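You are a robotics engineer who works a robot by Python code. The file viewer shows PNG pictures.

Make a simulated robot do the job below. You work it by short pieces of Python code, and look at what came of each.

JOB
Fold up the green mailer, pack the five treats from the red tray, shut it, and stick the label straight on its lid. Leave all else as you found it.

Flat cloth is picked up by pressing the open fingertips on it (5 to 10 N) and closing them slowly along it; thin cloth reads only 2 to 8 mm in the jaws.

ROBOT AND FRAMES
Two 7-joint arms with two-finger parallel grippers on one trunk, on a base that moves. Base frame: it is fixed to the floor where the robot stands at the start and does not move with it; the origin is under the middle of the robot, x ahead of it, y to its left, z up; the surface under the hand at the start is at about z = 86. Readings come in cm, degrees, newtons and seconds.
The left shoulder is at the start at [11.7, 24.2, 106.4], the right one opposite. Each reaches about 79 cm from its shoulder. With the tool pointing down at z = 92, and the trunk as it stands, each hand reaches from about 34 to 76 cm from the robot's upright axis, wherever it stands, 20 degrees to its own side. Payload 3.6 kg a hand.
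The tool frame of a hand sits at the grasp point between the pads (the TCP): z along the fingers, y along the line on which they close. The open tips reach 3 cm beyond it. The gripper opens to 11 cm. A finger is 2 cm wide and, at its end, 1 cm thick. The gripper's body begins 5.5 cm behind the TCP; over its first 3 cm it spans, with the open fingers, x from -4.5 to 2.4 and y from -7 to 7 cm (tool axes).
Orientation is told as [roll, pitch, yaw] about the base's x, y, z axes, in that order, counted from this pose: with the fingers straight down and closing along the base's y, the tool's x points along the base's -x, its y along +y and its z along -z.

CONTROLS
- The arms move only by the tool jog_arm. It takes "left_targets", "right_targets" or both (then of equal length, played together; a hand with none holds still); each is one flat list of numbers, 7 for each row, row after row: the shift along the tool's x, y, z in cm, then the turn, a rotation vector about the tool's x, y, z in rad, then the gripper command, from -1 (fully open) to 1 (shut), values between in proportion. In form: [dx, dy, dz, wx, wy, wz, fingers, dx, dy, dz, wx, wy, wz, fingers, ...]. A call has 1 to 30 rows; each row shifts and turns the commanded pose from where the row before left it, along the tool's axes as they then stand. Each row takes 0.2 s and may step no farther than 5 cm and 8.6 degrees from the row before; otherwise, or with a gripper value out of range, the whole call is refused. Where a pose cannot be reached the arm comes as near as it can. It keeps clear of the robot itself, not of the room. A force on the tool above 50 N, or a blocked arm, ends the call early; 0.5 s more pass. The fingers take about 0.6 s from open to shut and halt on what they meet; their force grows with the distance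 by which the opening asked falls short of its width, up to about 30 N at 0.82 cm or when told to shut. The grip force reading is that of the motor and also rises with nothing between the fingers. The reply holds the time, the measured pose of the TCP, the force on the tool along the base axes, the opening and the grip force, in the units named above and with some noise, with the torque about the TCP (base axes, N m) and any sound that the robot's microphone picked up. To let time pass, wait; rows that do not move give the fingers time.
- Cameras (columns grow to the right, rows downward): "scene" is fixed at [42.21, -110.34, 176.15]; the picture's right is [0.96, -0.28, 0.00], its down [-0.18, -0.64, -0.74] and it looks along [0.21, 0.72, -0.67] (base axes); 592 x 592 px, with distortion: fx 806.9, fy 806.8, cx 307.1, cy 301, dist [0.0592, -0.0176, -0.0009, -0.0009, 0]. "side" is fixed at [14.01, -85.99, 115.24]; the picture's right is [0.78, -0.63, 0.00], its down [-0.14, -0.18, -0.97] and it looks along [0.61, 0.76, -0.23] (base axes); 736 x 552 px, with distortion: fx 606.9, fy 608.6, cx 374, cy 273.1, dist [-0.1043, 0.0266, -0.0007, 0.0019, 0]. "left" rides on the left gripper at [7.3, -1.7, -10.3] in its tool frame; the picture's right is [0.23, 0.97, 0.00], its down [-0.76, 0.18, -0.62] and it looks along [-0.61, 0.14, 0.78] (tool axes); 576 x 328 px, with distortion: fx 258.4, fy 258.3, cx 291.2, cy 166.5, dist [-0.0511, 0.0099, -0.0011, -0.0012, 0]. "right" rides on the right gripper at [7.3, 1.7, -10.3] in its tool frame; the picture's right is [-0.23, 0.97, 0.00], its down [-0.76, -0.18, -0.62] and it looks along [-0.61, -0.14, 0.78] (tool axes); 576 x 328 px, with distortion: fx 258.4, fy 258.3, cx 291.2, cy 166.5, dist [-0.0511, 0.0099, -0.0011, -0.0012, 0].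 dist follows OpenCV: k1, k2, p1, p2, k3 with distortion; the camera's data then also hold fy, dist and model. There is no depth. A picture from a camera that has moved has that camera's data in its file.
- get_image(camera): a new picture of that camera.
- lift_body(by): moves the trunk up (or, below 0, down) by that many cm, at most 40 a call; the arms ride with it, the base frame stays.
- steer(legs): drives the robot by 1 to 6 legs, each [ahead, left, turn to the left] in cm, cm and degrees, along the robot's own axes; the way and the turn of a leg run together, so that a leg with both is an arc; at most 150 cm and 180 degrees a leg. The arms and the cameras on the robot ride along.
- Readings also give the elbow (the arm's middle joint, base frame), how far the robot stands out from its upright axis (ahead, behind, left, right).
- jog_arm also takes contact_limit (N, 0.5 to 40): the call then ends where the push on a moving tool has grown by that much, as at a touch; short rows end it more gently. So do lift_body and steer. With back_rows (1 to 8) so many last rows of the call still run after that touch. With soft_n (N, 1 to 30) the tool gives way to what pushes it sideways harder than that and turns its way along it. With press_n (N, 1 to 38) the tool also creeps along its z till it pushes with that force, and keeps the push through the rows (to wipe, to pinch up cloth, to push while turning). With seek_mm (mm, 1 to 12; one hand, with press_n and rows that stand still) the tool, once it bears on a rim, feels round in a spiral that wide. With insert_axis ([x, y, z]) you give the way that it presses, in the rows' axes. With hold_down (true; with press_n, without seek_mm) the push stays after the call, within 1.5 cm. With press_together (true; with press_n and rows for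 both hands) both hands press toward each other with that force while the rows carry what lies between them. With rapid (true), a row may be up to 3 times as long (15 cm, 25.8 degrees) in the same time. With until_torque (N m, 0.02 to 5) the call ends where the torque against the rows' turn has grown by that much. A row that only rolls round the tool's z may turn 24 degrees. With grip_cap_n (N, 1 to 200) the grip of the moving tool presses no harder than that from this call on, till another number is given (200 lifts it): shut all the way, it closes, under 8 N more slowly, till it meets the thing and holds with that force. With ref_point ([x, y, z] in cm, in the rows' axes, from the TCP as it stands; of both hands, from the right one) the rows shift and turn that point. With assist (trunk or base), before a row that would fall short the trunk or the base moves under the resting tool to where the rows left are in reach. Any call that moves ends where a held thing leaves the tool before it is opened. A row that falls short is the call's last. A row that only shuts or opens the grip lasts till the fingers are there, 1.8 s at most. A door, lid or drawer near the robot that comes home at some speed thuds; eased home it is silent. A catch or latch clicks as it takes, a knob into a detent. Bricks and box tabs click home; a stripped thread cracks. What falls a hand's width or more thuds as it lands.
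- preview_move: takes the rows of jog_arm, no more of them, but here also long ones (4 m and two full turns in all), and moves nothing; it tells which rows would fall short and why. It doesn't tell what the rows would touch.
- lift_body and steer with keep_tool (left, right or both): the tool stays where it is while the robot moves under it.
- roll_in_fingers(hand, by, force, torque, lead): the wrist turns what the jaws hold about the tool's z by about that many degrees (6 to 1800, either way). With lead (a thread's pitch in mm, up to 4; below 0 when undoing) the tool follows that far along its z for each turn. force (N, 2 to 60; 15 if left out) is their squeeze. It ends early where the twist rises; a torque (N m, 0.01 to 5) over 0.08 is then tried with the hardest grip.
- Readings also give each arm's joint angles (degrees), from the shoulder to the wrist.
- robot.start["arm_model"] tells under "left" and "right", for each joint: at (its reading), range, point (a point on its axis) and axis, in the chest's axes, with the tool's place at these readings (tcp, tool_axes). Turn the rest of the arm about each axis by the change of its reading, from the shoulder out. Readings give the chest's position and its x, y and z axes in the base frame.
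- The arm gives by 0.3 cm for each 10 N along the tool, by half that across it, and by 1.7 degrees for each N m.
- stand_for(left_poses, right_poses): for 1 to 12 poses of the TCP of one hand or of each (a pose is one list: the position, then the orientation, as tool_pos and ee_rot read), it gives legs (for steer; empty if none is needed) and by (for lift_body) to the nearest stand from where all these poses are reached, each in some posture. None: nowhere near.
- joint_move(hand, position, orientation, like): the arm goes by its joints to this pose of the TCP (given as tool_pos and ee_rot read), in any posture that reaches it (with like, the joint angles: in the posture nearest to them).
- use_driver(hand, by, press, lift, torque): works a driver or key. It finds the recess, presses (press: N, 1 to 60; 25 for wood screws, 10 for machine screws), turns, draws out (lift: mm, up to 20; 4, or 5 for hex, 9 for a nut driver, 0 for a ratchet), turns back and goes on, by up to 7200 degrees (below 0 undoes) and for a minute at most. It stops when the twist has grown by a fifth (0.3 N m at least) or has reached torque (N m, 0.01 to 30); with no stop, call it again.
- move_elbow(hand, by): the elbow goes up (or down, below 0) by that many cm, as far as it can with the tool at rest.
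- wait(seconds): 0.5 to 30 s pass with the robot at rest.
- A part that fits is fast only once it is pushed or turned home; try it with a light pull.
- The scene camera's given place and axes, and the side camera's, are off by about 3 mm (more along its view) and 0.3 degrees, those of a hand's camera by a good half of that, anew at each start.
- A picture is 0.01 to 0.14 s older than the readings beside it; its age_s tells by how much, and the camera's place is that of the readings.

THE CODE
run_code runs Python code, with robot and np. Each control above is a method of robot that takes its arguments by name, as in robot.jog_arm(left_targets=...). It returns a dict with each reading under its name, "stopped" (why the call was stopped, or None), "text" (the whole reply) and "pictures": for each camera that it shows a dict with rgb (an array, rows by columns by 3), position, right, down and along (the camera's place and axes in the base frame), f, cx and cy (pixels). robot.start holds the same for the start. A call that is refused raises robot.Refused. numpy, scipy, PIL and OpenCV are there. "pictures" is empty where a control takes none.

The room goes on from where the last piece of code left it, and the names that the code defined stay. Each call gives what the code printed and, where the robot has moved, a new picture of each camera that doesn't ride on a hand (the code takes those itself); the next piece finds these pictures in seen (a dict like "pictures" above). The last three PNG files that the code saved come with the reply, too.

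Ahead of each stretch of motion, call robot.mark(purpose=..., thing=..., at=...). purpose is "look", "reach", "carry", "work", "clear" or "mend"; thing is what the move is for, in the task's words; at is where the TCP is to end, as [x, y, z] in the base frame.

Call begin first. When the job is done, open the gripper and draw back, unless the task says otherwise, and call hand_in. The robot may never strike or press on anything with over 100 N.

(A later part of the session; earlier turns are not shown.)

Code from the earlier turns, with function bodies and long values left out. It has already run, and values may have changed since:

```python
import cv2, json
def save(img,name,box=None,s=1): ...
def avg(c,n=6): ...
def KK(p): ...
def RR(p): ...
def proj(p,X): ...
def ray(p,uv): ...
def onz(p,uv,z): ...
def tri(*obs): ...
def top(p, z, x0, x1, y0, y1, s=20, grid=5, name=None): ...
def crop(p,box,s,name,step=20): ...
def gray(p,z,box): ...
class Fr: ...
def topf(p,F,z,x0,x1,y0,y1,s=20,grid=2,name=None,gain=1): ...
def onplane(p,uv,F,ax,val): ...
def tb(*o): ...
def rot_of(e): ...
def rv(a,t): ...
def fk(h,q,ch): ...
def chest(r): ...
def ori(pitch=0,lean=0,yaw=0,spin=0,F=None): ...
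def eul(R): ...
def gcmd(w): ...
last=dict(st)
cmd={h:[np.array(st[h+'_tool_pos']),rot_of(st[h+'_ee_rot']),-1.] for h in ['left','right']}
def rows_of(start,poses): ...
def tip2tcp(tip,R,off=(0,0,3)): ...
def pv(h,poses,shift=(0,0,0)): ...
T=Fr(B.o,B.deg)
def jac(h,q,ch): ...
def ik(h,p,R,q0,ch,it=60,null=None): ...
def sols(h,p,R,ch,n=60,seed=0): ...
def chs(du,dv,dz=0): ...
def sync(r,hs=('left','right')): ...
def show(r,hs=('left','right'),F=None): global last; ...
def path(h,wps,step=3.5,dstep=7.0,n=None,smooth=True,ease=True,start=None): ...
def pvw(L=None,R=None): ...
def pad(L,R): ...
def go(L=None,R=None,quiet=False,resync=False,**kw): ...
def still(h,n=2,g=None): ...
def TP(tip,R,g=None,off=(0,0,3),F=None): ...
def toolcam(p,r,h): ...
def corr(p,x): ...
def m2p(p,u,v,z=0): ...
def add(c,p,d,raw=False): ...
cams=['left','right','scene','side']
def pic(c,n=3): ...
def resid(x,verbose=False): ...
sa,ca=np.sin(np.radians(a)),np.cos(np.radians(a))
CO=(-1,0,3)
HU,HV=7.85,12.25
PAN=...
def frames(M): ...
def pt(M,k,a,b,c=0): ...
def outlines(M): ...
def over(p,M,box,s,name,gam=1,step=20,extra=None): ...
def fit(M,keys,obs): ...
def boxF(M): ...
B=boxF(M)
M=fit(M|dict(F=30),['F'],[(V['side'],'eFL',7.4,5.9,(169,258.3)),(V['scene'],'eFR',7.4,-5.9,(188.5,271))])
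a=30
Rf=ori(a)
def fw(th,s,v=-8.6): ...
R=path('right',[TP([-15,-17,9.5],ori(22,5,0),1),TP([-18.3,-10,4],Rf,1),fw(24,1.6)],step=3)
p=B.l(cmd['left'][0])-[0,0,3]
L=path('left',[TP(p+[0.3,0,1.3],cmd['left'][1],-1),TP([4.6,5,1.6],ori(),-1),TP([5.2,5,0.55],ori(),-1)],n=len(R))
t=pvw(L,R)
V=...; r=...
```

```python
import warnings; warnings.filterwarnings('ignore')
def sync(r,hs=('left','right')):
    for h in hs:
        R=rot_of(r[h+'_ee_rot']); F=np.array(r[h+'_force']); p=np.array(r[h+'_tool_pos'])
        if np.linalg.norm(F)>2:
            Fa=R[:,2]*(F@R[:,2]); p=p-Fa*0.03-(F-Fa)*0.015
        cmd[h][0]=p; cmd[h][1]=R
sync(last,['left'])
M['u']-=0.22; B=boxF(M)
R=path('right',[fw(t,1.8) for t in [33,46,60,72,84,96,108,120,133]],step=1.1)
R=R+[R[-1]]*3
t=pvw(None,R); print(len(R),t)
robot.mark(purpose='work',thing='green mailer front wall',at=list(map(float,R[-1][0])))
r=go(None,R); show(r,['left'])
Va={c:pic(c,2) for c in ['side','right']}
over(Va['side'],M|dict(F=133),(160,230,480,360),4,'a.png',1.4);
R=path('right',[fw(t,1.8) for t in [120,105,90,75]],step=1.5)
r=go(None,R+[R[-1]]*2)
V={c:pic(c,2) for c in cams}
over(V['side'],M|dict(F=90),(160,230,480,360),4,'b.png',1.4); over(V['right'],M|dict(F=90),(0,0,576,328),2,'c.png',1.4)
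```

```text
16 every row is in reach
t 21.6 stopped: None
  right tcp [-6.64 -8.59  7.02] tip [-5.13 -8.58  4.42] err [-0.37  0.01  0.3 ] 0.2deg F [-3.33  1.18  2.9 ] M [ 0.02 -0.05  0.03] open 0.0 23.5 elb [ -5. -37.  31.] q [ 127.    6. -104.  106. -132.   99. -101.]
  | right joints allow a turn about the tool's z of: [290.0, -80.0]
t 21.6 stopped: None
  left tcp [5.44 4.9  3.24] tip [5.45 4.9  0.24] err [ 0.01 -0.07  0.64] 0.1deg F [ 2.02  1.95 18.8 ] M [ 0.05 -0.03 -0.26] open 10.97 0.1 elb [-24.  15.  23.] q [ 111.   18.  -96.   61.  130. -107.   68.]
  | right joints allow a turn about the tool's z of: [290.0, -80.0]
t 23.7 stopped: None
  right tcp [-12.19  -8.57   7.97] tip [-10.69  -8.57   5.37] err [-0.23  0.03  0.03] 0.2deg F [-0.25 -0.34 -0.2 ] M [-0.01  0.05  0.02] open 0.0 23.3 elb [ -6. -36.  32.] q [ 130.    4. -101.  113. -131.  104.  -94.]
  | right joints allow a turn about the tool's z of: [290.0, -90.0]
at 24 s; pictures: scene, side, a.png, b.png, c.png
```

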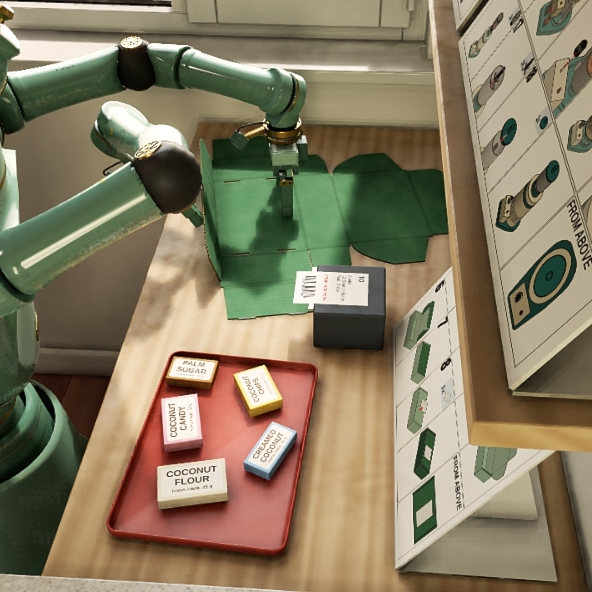

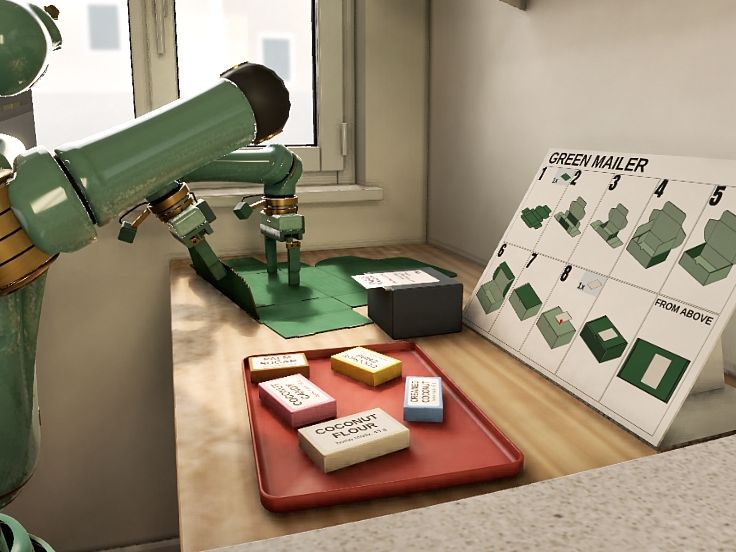

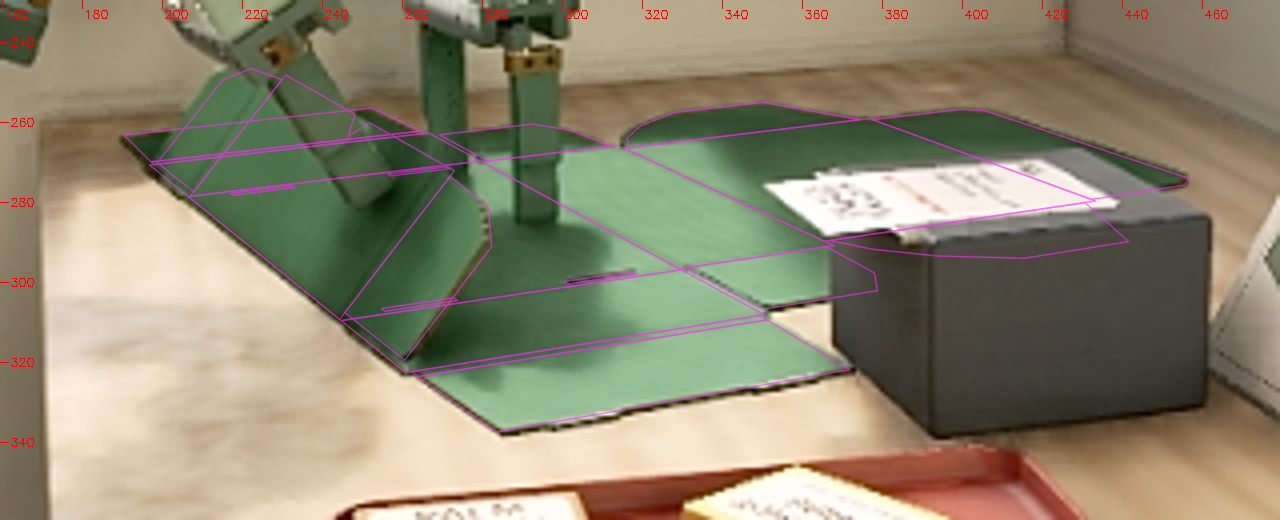

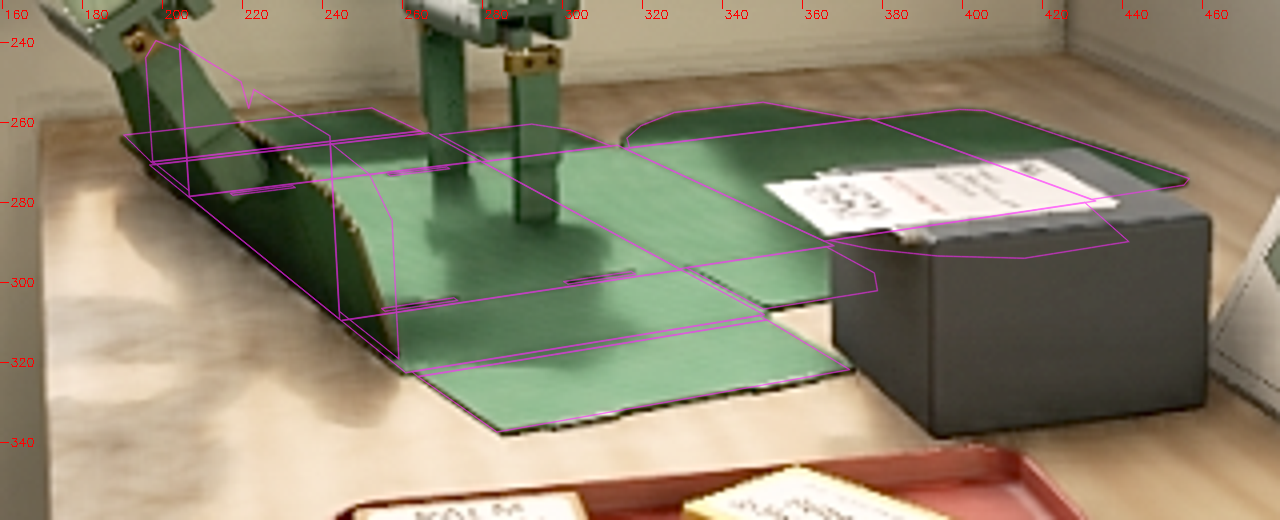

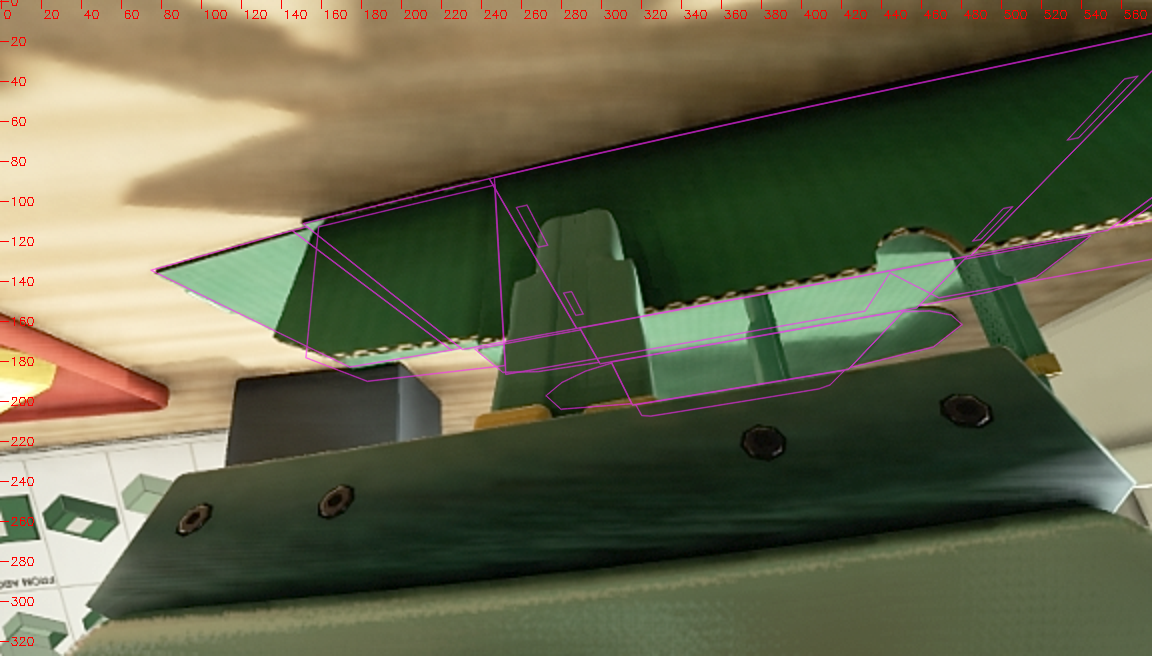

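```python
sync(last,['right']); cmd['right'][1]=Rf
R=path('right',[fw(t,1.8) for t in [90,105,120,135,148,161]],step=1.4)
R=R+[R[-1]]*3
t=pvw(None,R); print(len(R),t)
robot.mark(purpose='work',thing='green mailer front wall',at=list(map(float,R[-1][0])))
r=go(None,R)
Va={c:pic(c,2) for c in ['side','right']}
over(Va['side'],M|dict(F=160),(160,230,480,360),4,'a.png',1.4);
R=path('right',[fw(t,1.8) for t in [148,135,120,105,90,72]],step=1.9)
robot.mark(purpose='clear',thing='green mailer front wall',at=list(map(float,R[-1][0])))
r=go(None,R+[R[-1]]*2)
V={c:pic(c,2) for c in cams}
over(V['side'],M|dict(F=90),(160,230,480,360),4,'b.png',1.4); over(V['right'],M|dict(F=90),(0,0,576,328),2,'c.png',1.4)
```

```text
11 every row is in reach
t 26.4 stopped: None
  right tcp [-4.86 -8.61  5.2 ] tip [-3.37 -8.6   2.6 ] err [-0.26 -0.01  0.86] 0.2deg F [-9.71 -2.58 18.5 ] M [-0.05  0.2  -0.03] open 0.0 23.4 elb [ -5. -37.  29.] q [ 124.    6. -106.  102. -134.   97. -102.]
  | right joints allow a turn about the tool's z of: [290.0, -80.0]
t 29.6 stopped: None
  right tcp [-12.09  -8.57   7.87] tip [-10.59  -8.57   5.27] err [0.17 0.03 0.03] 0.2deg F [ 0.02 -0.1   0.1 ] M [-0.02 -0.02 -0.01] open 0.0 23.4 elb [ -6. -36.  32.] q [ 129.    3. -102.  113. -131.  104.  -93.]
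  | right joints allow a turn about the tool's z of: [290.0, -90.0]
at 30 s; pictures: scene, side, a.png, b.png, c.png
```

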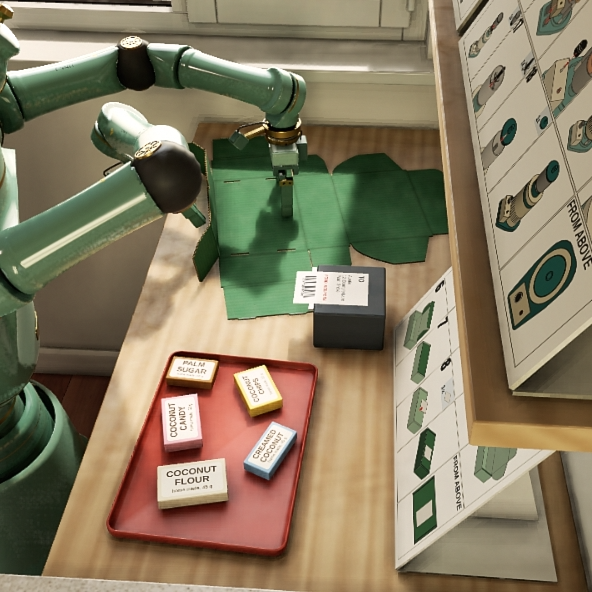

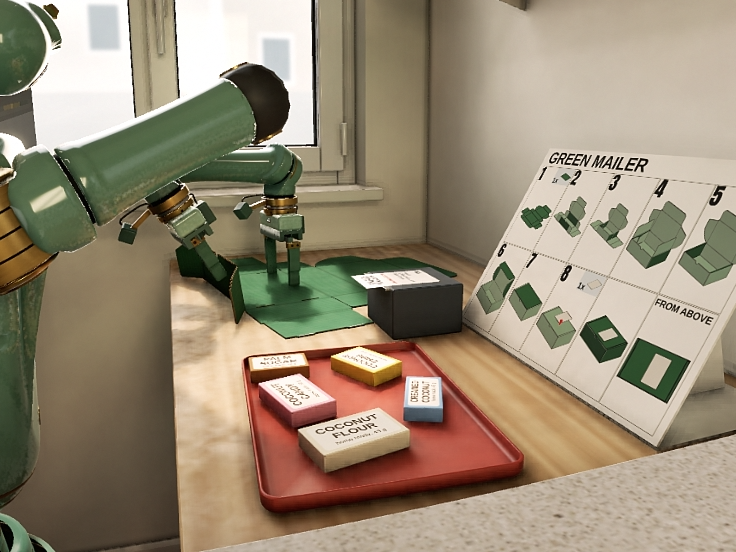

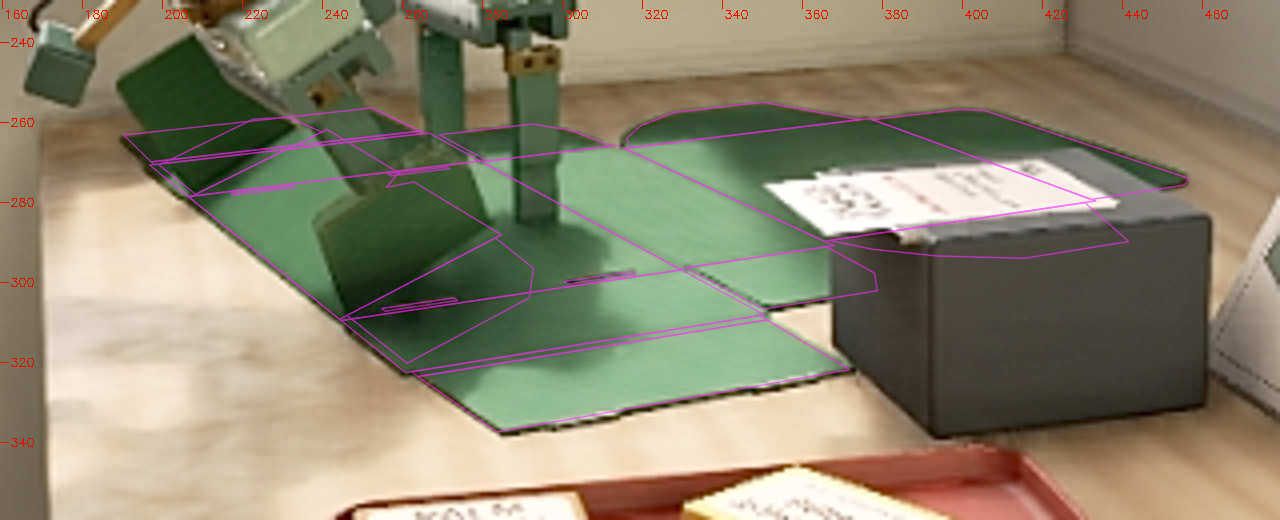

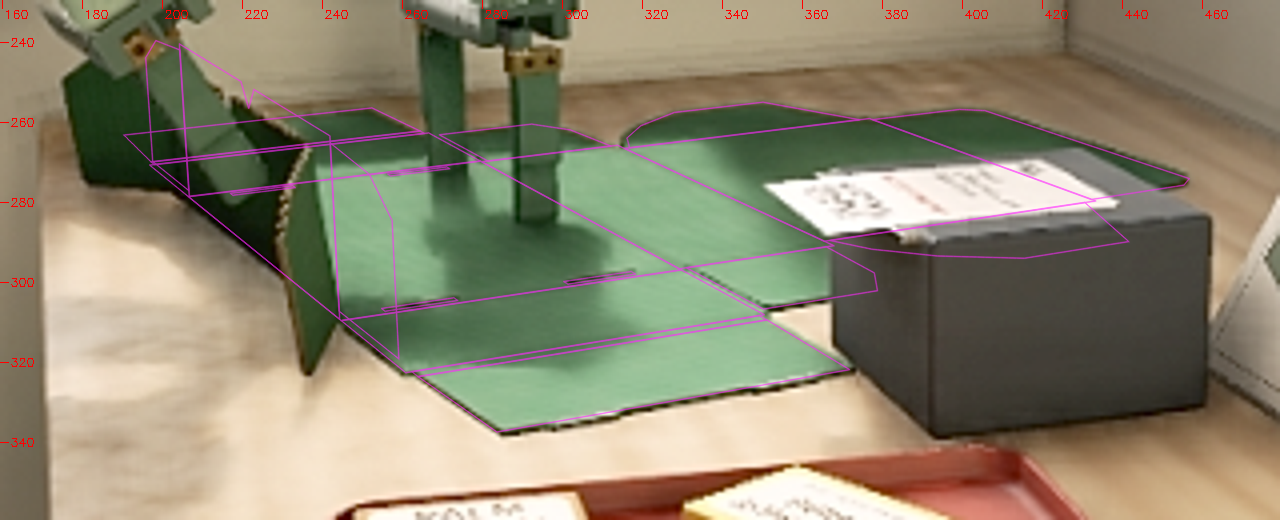

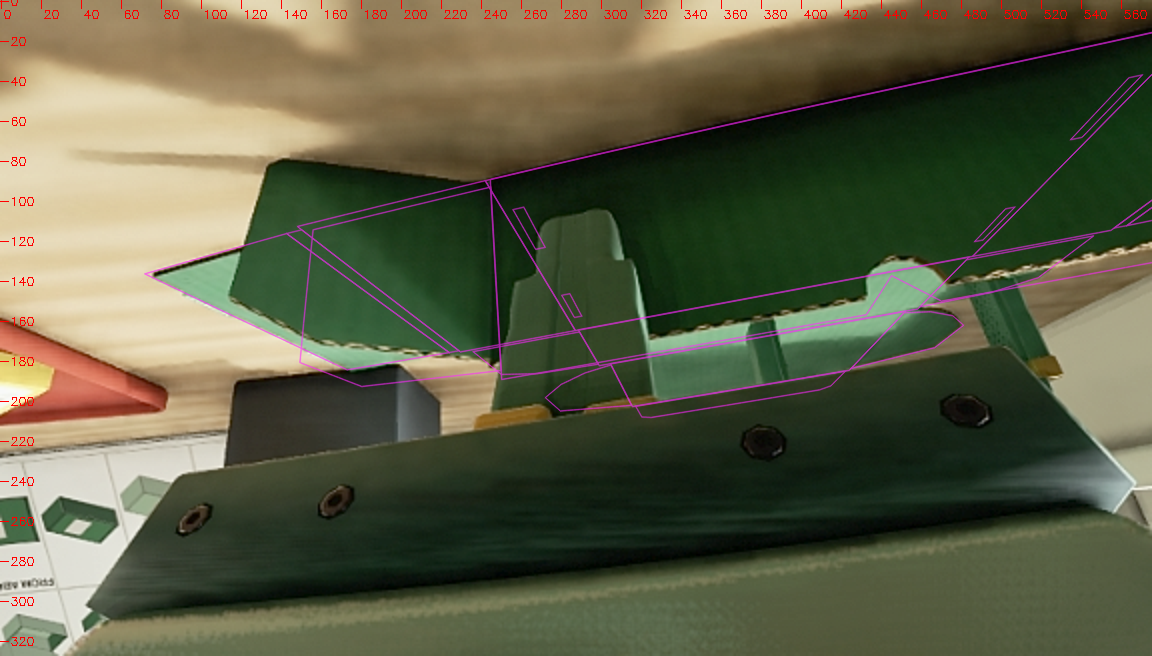

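```python
V={c:pic(c,3) for c in cams}
M=fit(M|dict(F=80,eFR=-35,eFL=-35),['F','eFR','eFL'],[(V['right'],'F',7.8,1.05,(433,147)),(V['right'],'F',7.8,-1.05,(473,139.5)),(V['right'],'F',7.8,12.05,(246,181)),(V['right'],'eFR',7.4,-5.9,(114.5,149)),(V['side'],'eFR',7.4,-.35,(236,323)),(V['side'],'eFL',7.4,5.9,(175,249.5)),(V['side'],'eFL',7.4,.35,(180.5,275.5))])
m2=fit(M|dict(F=155,eFR=-75,eFL=-75),['F','eFR','eFL'],[(Va['side'],'eFR',7.4,-.35,(237.5,284)),(Va['side'],'eFR',0,-7.5,(281,284)),(Va['side'],'eFL',7.4,.35,(188,251))])
over(V['side'],M,(160,230,480,360),4,'b.png',1.4); over(V['right'],M,(0,0,576,328),2,'c.png',1.4); over(Va['right'],m2,(0,0,576,328),2,'a.png',1.4);
```

```text
{'F': 82.92, 'eFR': -26.85, 'eFL': -31.83} res [ 4.4  1.8  4.3  2.  -1.5  2.7 -1.6  0.1  0.9  0.5  0.  -0.1 -0.2 -0.3]
{'F': 153.26, 'eFR': -53.95, 'eFL': -47.84} res [-0.9  0.6  0.2  0.5  0.5 -0.2]
at 30 s; pictures: b.png, c.png, a.png
```

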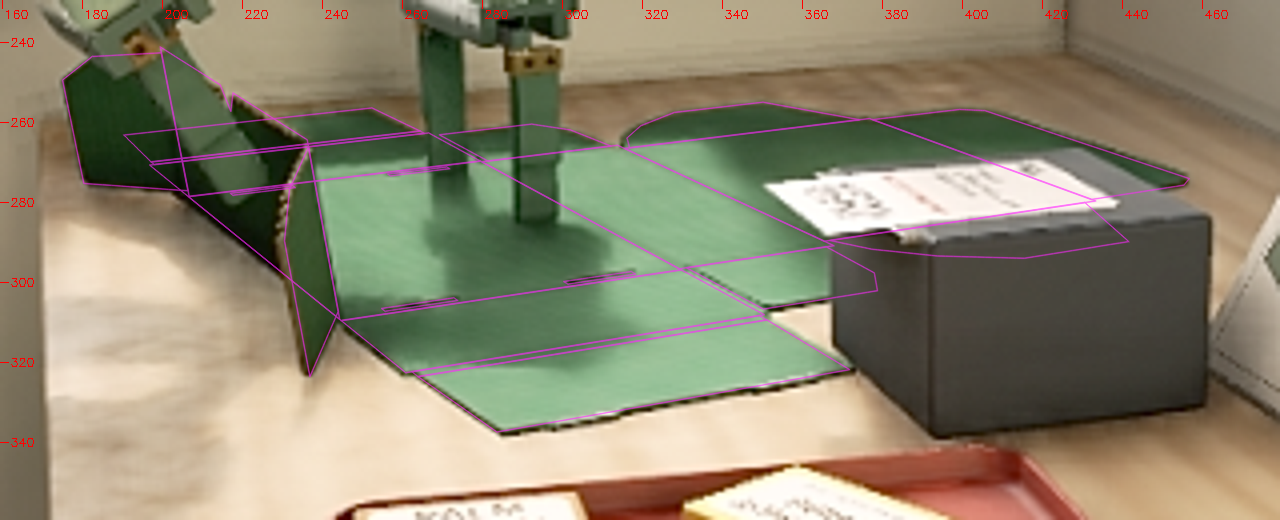

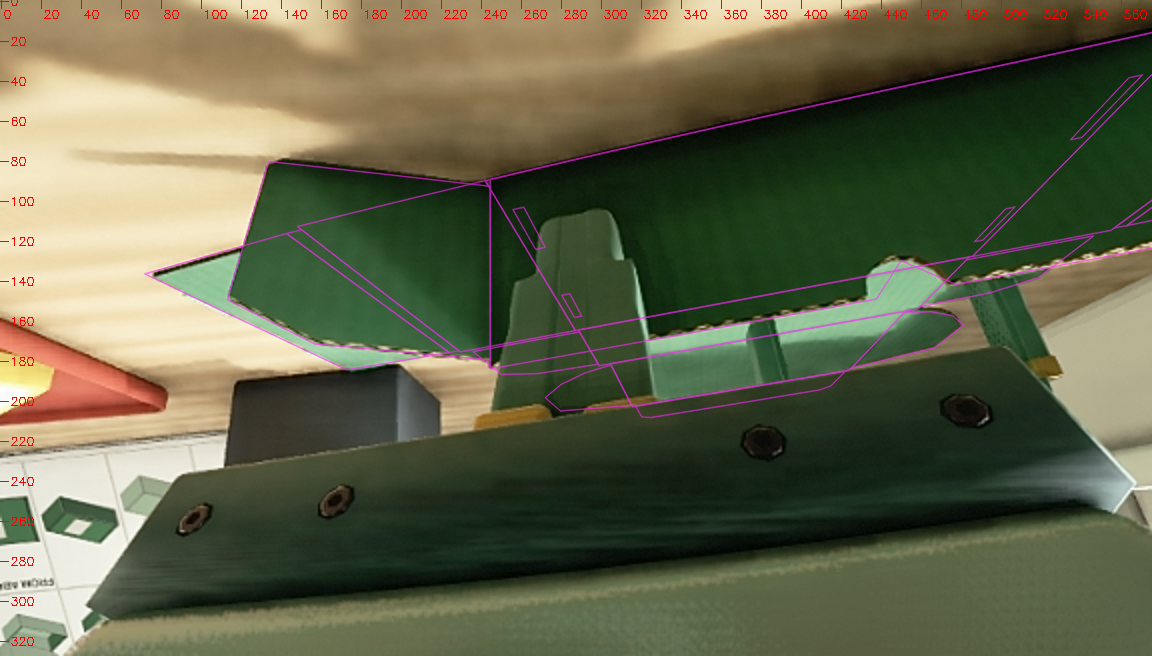

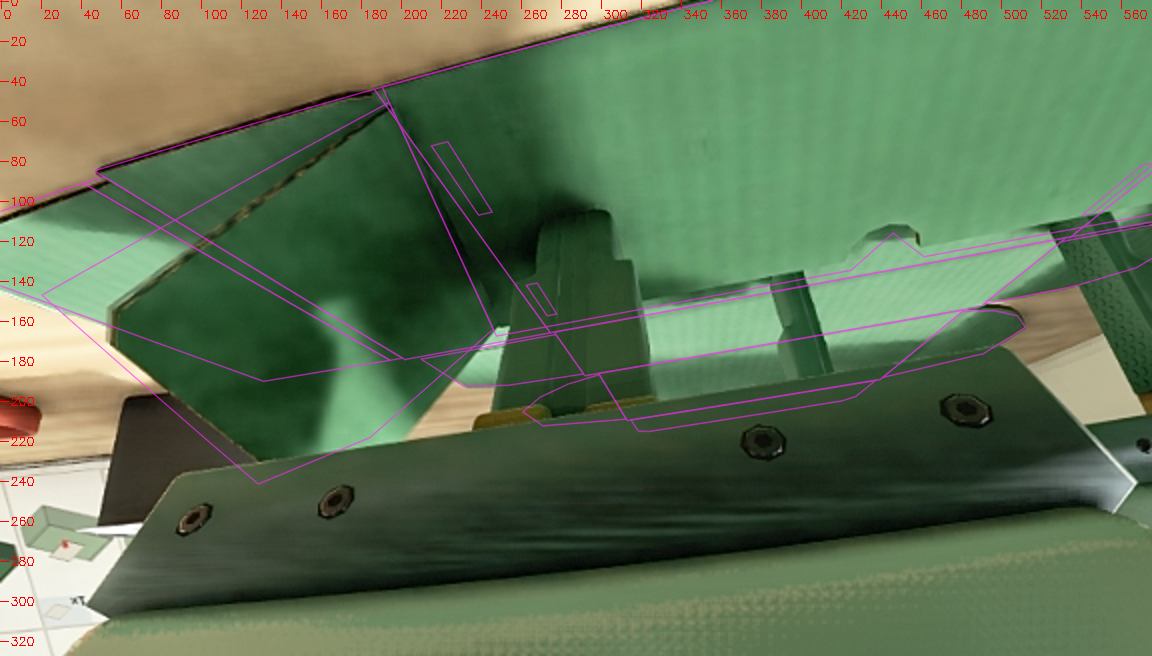

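```python
def hboxes(h,g):
    w=(1-g)*5.5; cy=-1.8 if h=='left' else 1.8; bx={}
    for s in(-1,1):
        f=lambda a,b:(min(s*a,s*b),max(s*a,s*b))
        bx['tip%+d'%s]=((-1,1),f(w/2,w/2+1.0),(.5,3)); bx['fin%+d'%s]=((-1,1),f(w/2,w/2+1.7),(-4.4,.5)); bx['brk%+d'%s]=((-1.3,1.3),f(w/2,w/2+1.8),(-5.5,-4.4))
    bx['body']=((-2.4,2.4),(-6.8,6.8),(-11,-5.5)); bx['house']=((-5.2,-2.4),(-3,3),(-11.5,-6.6)); bx['flange']=((-3.7,3.7),(-3.7,3.7),(-16,-11))
    bx['cam']=((5.7,10.2),(cy-2.3,cy+2.3),(-13.8,-9)); bx['wrist']=((-4.7,4.7),(-4.7,4.7),(-24.5,-16))
    return {k:np.array(v,float) for k,v in bx.items()}
def sdf(b,P):
    c=b.mean(1); e=(b[:,1]-b[:,0])/2; q=np.abs(P-c)-e
    return np.linalg.norm(np.maximum(q,0),axis=1)+np.minimum(q.max(1),0)
def bpts(b,d=1.0):
    ax=[np.linspace(lo,hi,max(2,int((hi-lo)/d)+1)) for lo,hi in b]; G=np.stack(np.meshgrid(*ax,indexing='ij'),-1).reshape(-1,3)
    return G[np.abs(sdf(b,G))<1e-6]
from matplotlib.path import Path as MP
```

```text
Traceback (most recent call last):
  File "code25", line 16, in <module>
    from matplotlib.path import Path as MP
ModuleNotFoundError: No module named 'matplotlib'
at 30 s; pictures: none, as the robot has not moved
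```

```python
def polypts(poly,d=0.5):
    P=np.array(poly,np.float32); out=[]
    for i in range(len(P)):
        a,b=P[i],P[(i+1)%len(P)]; out+=list(np.linspace(a,b,int(np.linalg.norm(b-a)/(d/2))+2))
    for x in np.arange(P[:,0].min(),P[:,0].max(),d):
        for y in np.arange(P[:,1].min(),P[:,1].max(),d):
            if cv2.pointPolygonTest(P,(float(x),float(y)),False)>0: out.append((x,y))
    out=np.array(out,float); return np.c_[out,np.full(len(out),-0.1)]
PP={k:polypts(v[3]) for k,v in PAN.items()}; PP['base']=polypts([(-HU,-HV),(HU,-HV),(HU,HV),(-HU,HV)])
ENV={'disp':np.array([[12.0,23.2],[-33.4,-21.5],[0,7.4]]),'label':np.array([[8.8,12.2],[-31.6,-23.6],[7.2,7.5]]),'sill':np.array([[-80,40],[31.3,45],[12,15.2]]),'wall':np.array([[-80,48],[35.4,45],[-20,13]]),'window':np.array([[-80,48],[41,50],[13,80]]),
'table':np.array([[-17.6,48],[-100,35],[-3,0.05]]),'tray':np.array([[-10.5,14],[-71,-37.8],[0,2.2]])}
def clear(h,pose,M=None,other=None,skip=(),thr=1.0):
    p,R,g=pose; bx=hboxes(h,g); res={}
    if M is not None:
        for k,(o,Q) in frames(M).items():
            P=((PP[k]@Q.T+o)-p)@R
            if np.linalg.norm(P,axis=1).min()>32: continue
            for n,b in bx.items():
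                d=sdf(b,P).min()
                if d<thr: res[n+'/'+k]=d
    for n,b in bx.items():
        Wd=bpts(b)@R.T+p; P=T.l(Wd)
        for k,e in ENV.items():
            d=sdf(e,P).min()
            if d<thr: res[n+'/'+k]=d
        if other is not None:
            P=(Wd-other[0])@other[1]
            for k,e in hboxes('left' if h=='right' else 'right',other[2]).items():
                d=sdf(e,P).min()
                if d<thr+1: res[n+'/o.'+k]=d
    return {k:round(float(v),1) for k,v in res.items() if not any(s in k for s in skip)}
def meas(h,r=None):
    r=r or last; return (np.array(r[h+'_tool_pos']),rot_of(r[h+'_ee_rot']),cmd[h][2])
def earpose(M,name,phi,r_,z,R,hw=(1,1.0),gap=0.2,g=1):
    """finger tip behind the ear (on its outer side) at bend phi"""
    m=M|{name:phi}; o,Q=frames(m)[name]; sg=np.sign(PAN[name][3][2][1])
    c=o+Q@np.array([r_,sg*z,0]); n=-Q[:,2]; n=n.copy(); n[2]=0; n/=np.linalg.norm(n)
    c=c+n*(gap+abs(n@R[:,0])*hw[0]+abs(n@R[:,1])*hw[1]); c[2]=T.o[2]+0.2+z
    return (c-3*R[:,2],R,g)
B=boxF(M); Re=ori(5)
plan=[(ph,earpose(M,'eFR',ph,5.6,1.0,Re)) for ph in [-40,-10,20,50,80,110,140,168]]
for ph,ps in plan: print(ph,B.l(ps[0]),clear('right',ps,M|{'eFR':max(ph,-27)},meas('left')))
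```

```text
-40 [-13.03 -15.3    4.09] {'fin-1/eFR': 0.8}
-10 [-10.53 -17.33   4.09] {'tip-1/eFR': 0.1, 'fin-1/eFR': -0.2, 'tip+1/eFR': 0.2, 'fin+1/eFR': 0.1}
20 [ -7.72 -17.82   4.09] {'tip-1/eFR': 0.4, 'fin-1/eFR': 0.3, 'tip+1/eFR': 0.1, 'fin+1/eFR': -0.2}
50 [ -5.01 -16.88   4.09] {'tip-1/eFR': 0.8, 'fin-1/eFR': 0.8, 'tip+1/eFR': 0.2, 'fin+1/eFR': -0.4, 'brk+1/eFR': 0.8}
80 [ -3.   -14.36   4.09] {'tip+1/eFR': 0.1, 'fin+1/eFR': -0.5, 'brk+1/eFR': 0.6}
110 [ -2.51 -11.53   4.09] {'tip+1/eFR': 0.1, 'fin+1/eFR': -0.4, 'brk+1/eFR': 0.5}
140 [-3.44 -8.8   4.09] {'tip-1/eFR': 0.7, 'fin-1/eFR': 0.8, 'brk-1/eFR': 0.9, 'tip+1/eFR': 0.1, 'fin+1/eFR': -0.1, 'brk+1/eFR': 0.8}
168 [-5.73 -6.86  4.09] {'tip-1/eFR': 0.3, 'fin-1/eFR': 0.4, 'tip+1/eFR': 0.2, 'fin+1/eFR': 0.0, 'body/o.cam': 0.9}
at 30 s; pictures: none, as the robot has not moved
```

```python
ors=[(-42,ori(20,0,0)),(-10,ori(16,3,0)),(20,ori(13,8,3)),(50,ori(10,13,6)),(80,ori(6,15,10)),(110,ori(3,15,14)),(140,ori(0,13,18)),(170,ori(0,10,22))]
plan=[(ph,earpose(M,'eFR',ph,5.7,1.0,Q)) for ph,Q in ors]
pre=[TP([-13.3,-10.5,3.6],ori(26),1)]
for ph,ps in plan: print(ph,B.l(ps[0]),clear('right',ps,M|{'eFR':max(ph,-27)},meas('left'),thr=.5))
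R=path('right',pre+[ps for ph,ps in plan],step=1.6)
print([clear('right',q,M,thr=.3) for q in R[:7]])
t=pvw(None,R); print(len(R),t)
if t.startswith('every'):
    robot.mark(purpose='work',thing='green mailer right front ear',at=list(map(float,R[-1][0])))
    r=go(None,R+[R[-1]]*2)
    V={c:pic(c,2) for c in cams}; m=M|dict(eFR=165)
    over(V['side'],m,(160,230,480,360),4,'b.png',1.4); over(V['right'],m,(0,0,576,328),2,'c.png',1.4); over(V['scene'],m,(150,110,470,360),4,'a.png',1.4);
```

```text
-42 [-13.95 -15.23   3.92] {}
-10 [-11.09 -17.58   3.98] {'tip-1/eFR': 0.1, 'fin-1/eFR': 0.3, 'tip+1/eFR': 0.2}
20 [ -8.02 -18.33   3.99] {'tip-1/eFR': 0.4, 'tip+1/eFR': 0.2, 'fin+1/eFR': 0.3}
50 [ -5.09 -17.63   3.98] {'tip+1/eFR': 0.2, 'fin+1/eFR': 0.1}
80 [ -2.82 -15.26   3.98] {'tip+1/eFR': 0.2, 'fin+1/eFR': 0.2}
110 [ -2.19 -12.09   3.99] {'tip+1/eFR': 0.2, 'fin+1/eFR': 0.2}
140 [-2.94 -9.33  4.02] {'tip+1/eFR': 0.2, 'fin+1/eFR': 0.3}
170 [-5.25 -7.19  4.05] {'tip+1/eFR': 0.1, 'fin+1/eFR': 0.4}
[{}, {}, {}, {}, {}, {}, {}]
23 every row is in reach
t 34.8 stopped: None
  right tcp [-5.05 -7.24  4.12] tip [-5.24 -6.76  1.17] err [ 0.2  -0.05  0.07] 0.1deg F [-0.02 -0.51  0.3 ] M [ 0.03 -0.02  0.  ] open 0.0 23.4 elb [ -3. -39.  25.] q [ 115.   10.  -98.   84. -102.   91. -148.]
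  | right joints allow a turn about the tool's z of: [340.0, -20.0]
at 35 s; pictures: scene, side, b.png, c.png, a.png
```

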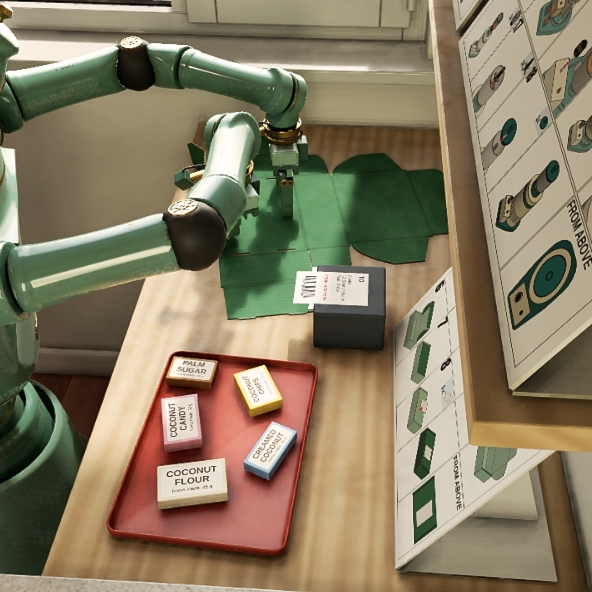

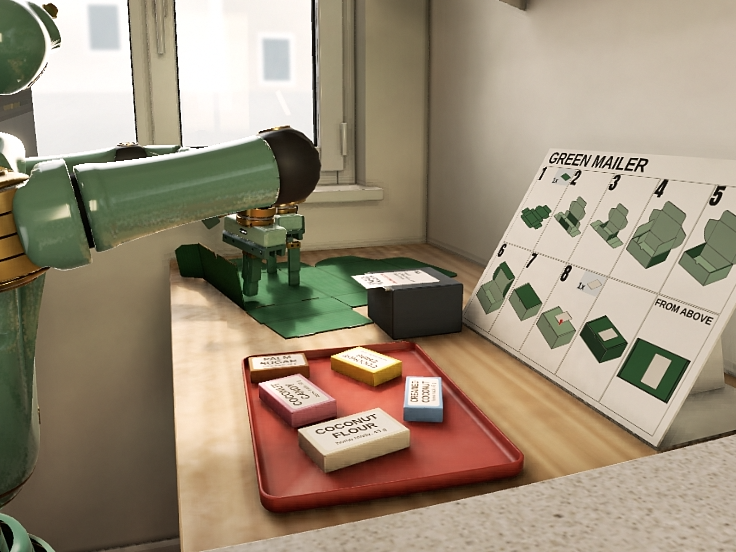

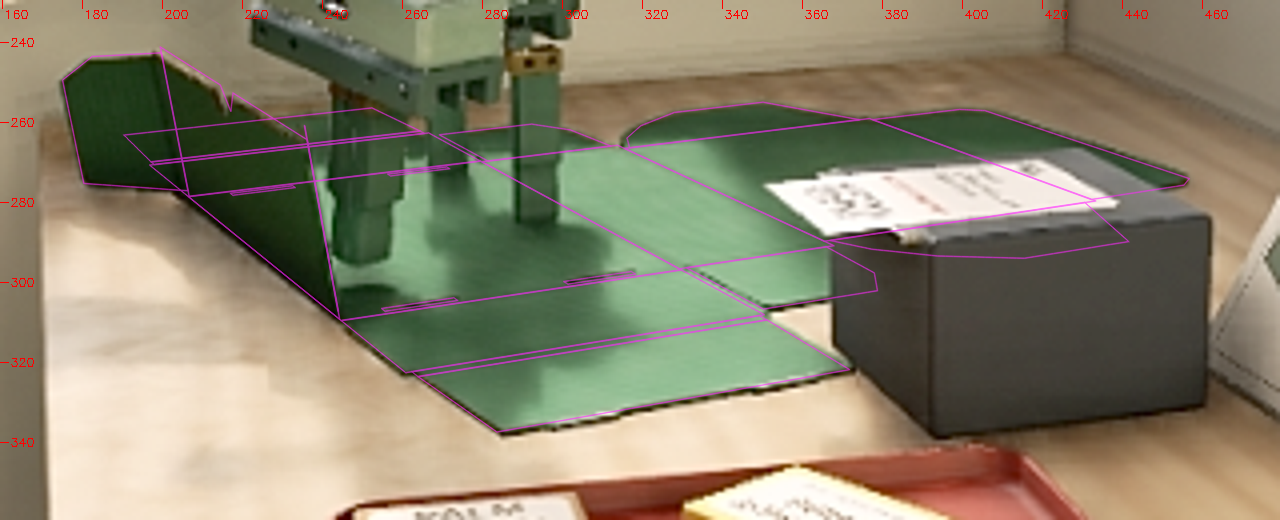

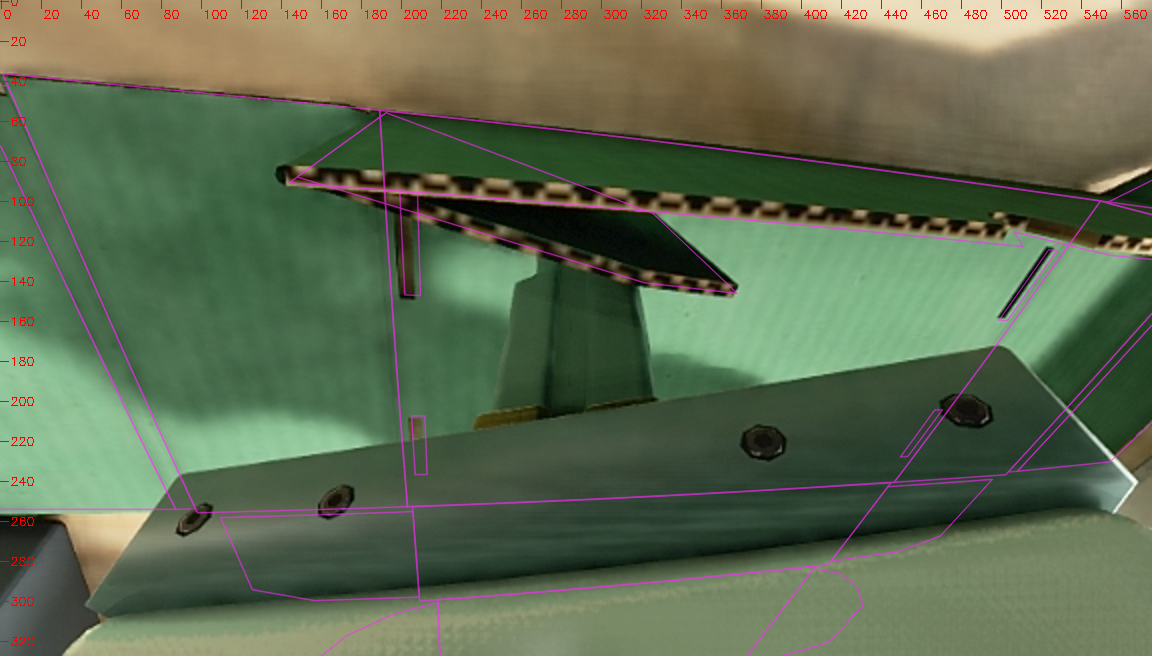

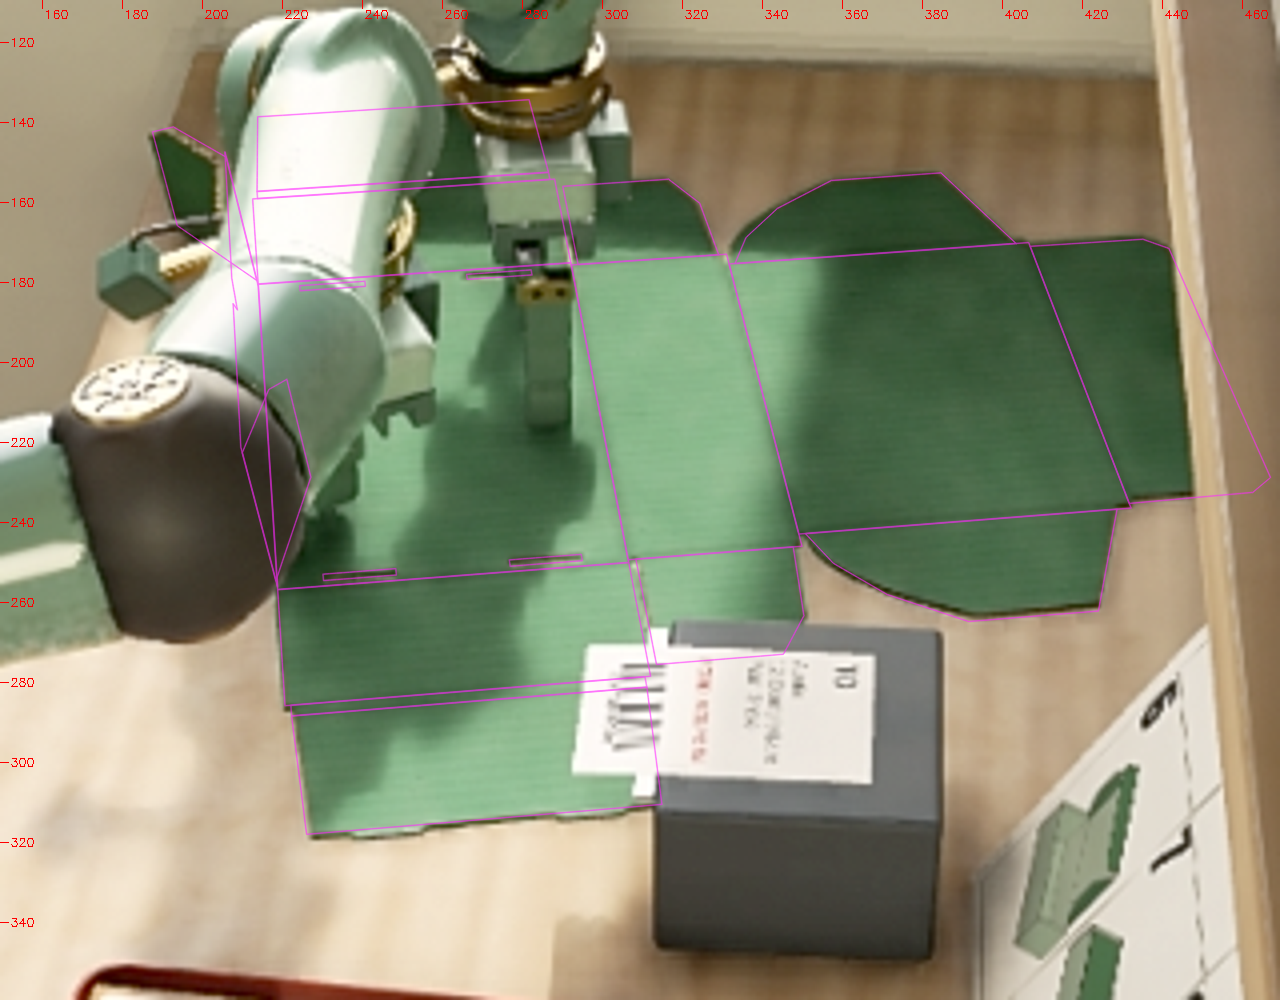

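```python
sync(last,['right'])
R=path('right',[earpose(M,'eFR',135,6.5,2.0,ori(0,12,17)),earpose(M,'eFR',95,7.5,4.5,ori(3,13,12)),TP([0,-17.5,10],ori(5,15,8),1)],step=2.6)
t=pvw(None,R); print(len(R),t)
robot.mark(purpose='clear',thing='green mailer right front ear',at=list(map(float,R[-1][0])))
r=go(None,R)
V={c:pic(c,2) for c in cams}; m=M|dict(eFR=90)
over(V['side'],m,(160,230,480,360),4,'b.png',1.4); over(V['right'],m,(0,0,576,328),2,'c.png',1.4); over(V['left'],m,(0,0,576,328),2,'a.png',1.4);
```

```text
8 every row is in reach
t 36.8 stopped: None
  right tcp [ -0.24 -18.21  12.92] tip [ -0.1  -17.41  10.03] err [-0.09  0.09  0.03] 0.2deg F [-0.08  0.49 -0.4 ] M [-0.01 -0.   -0.01] open 0.0 23.7 elb [ -3. -51.  29.] q [ 123.   31.  -94.   94. -101.   94. -144.]
  | right joints allow a turn about the tool's z of: [340.0, -30.0]
at 37 s; pictures: scene, side, b.png, c.png, a.png
```

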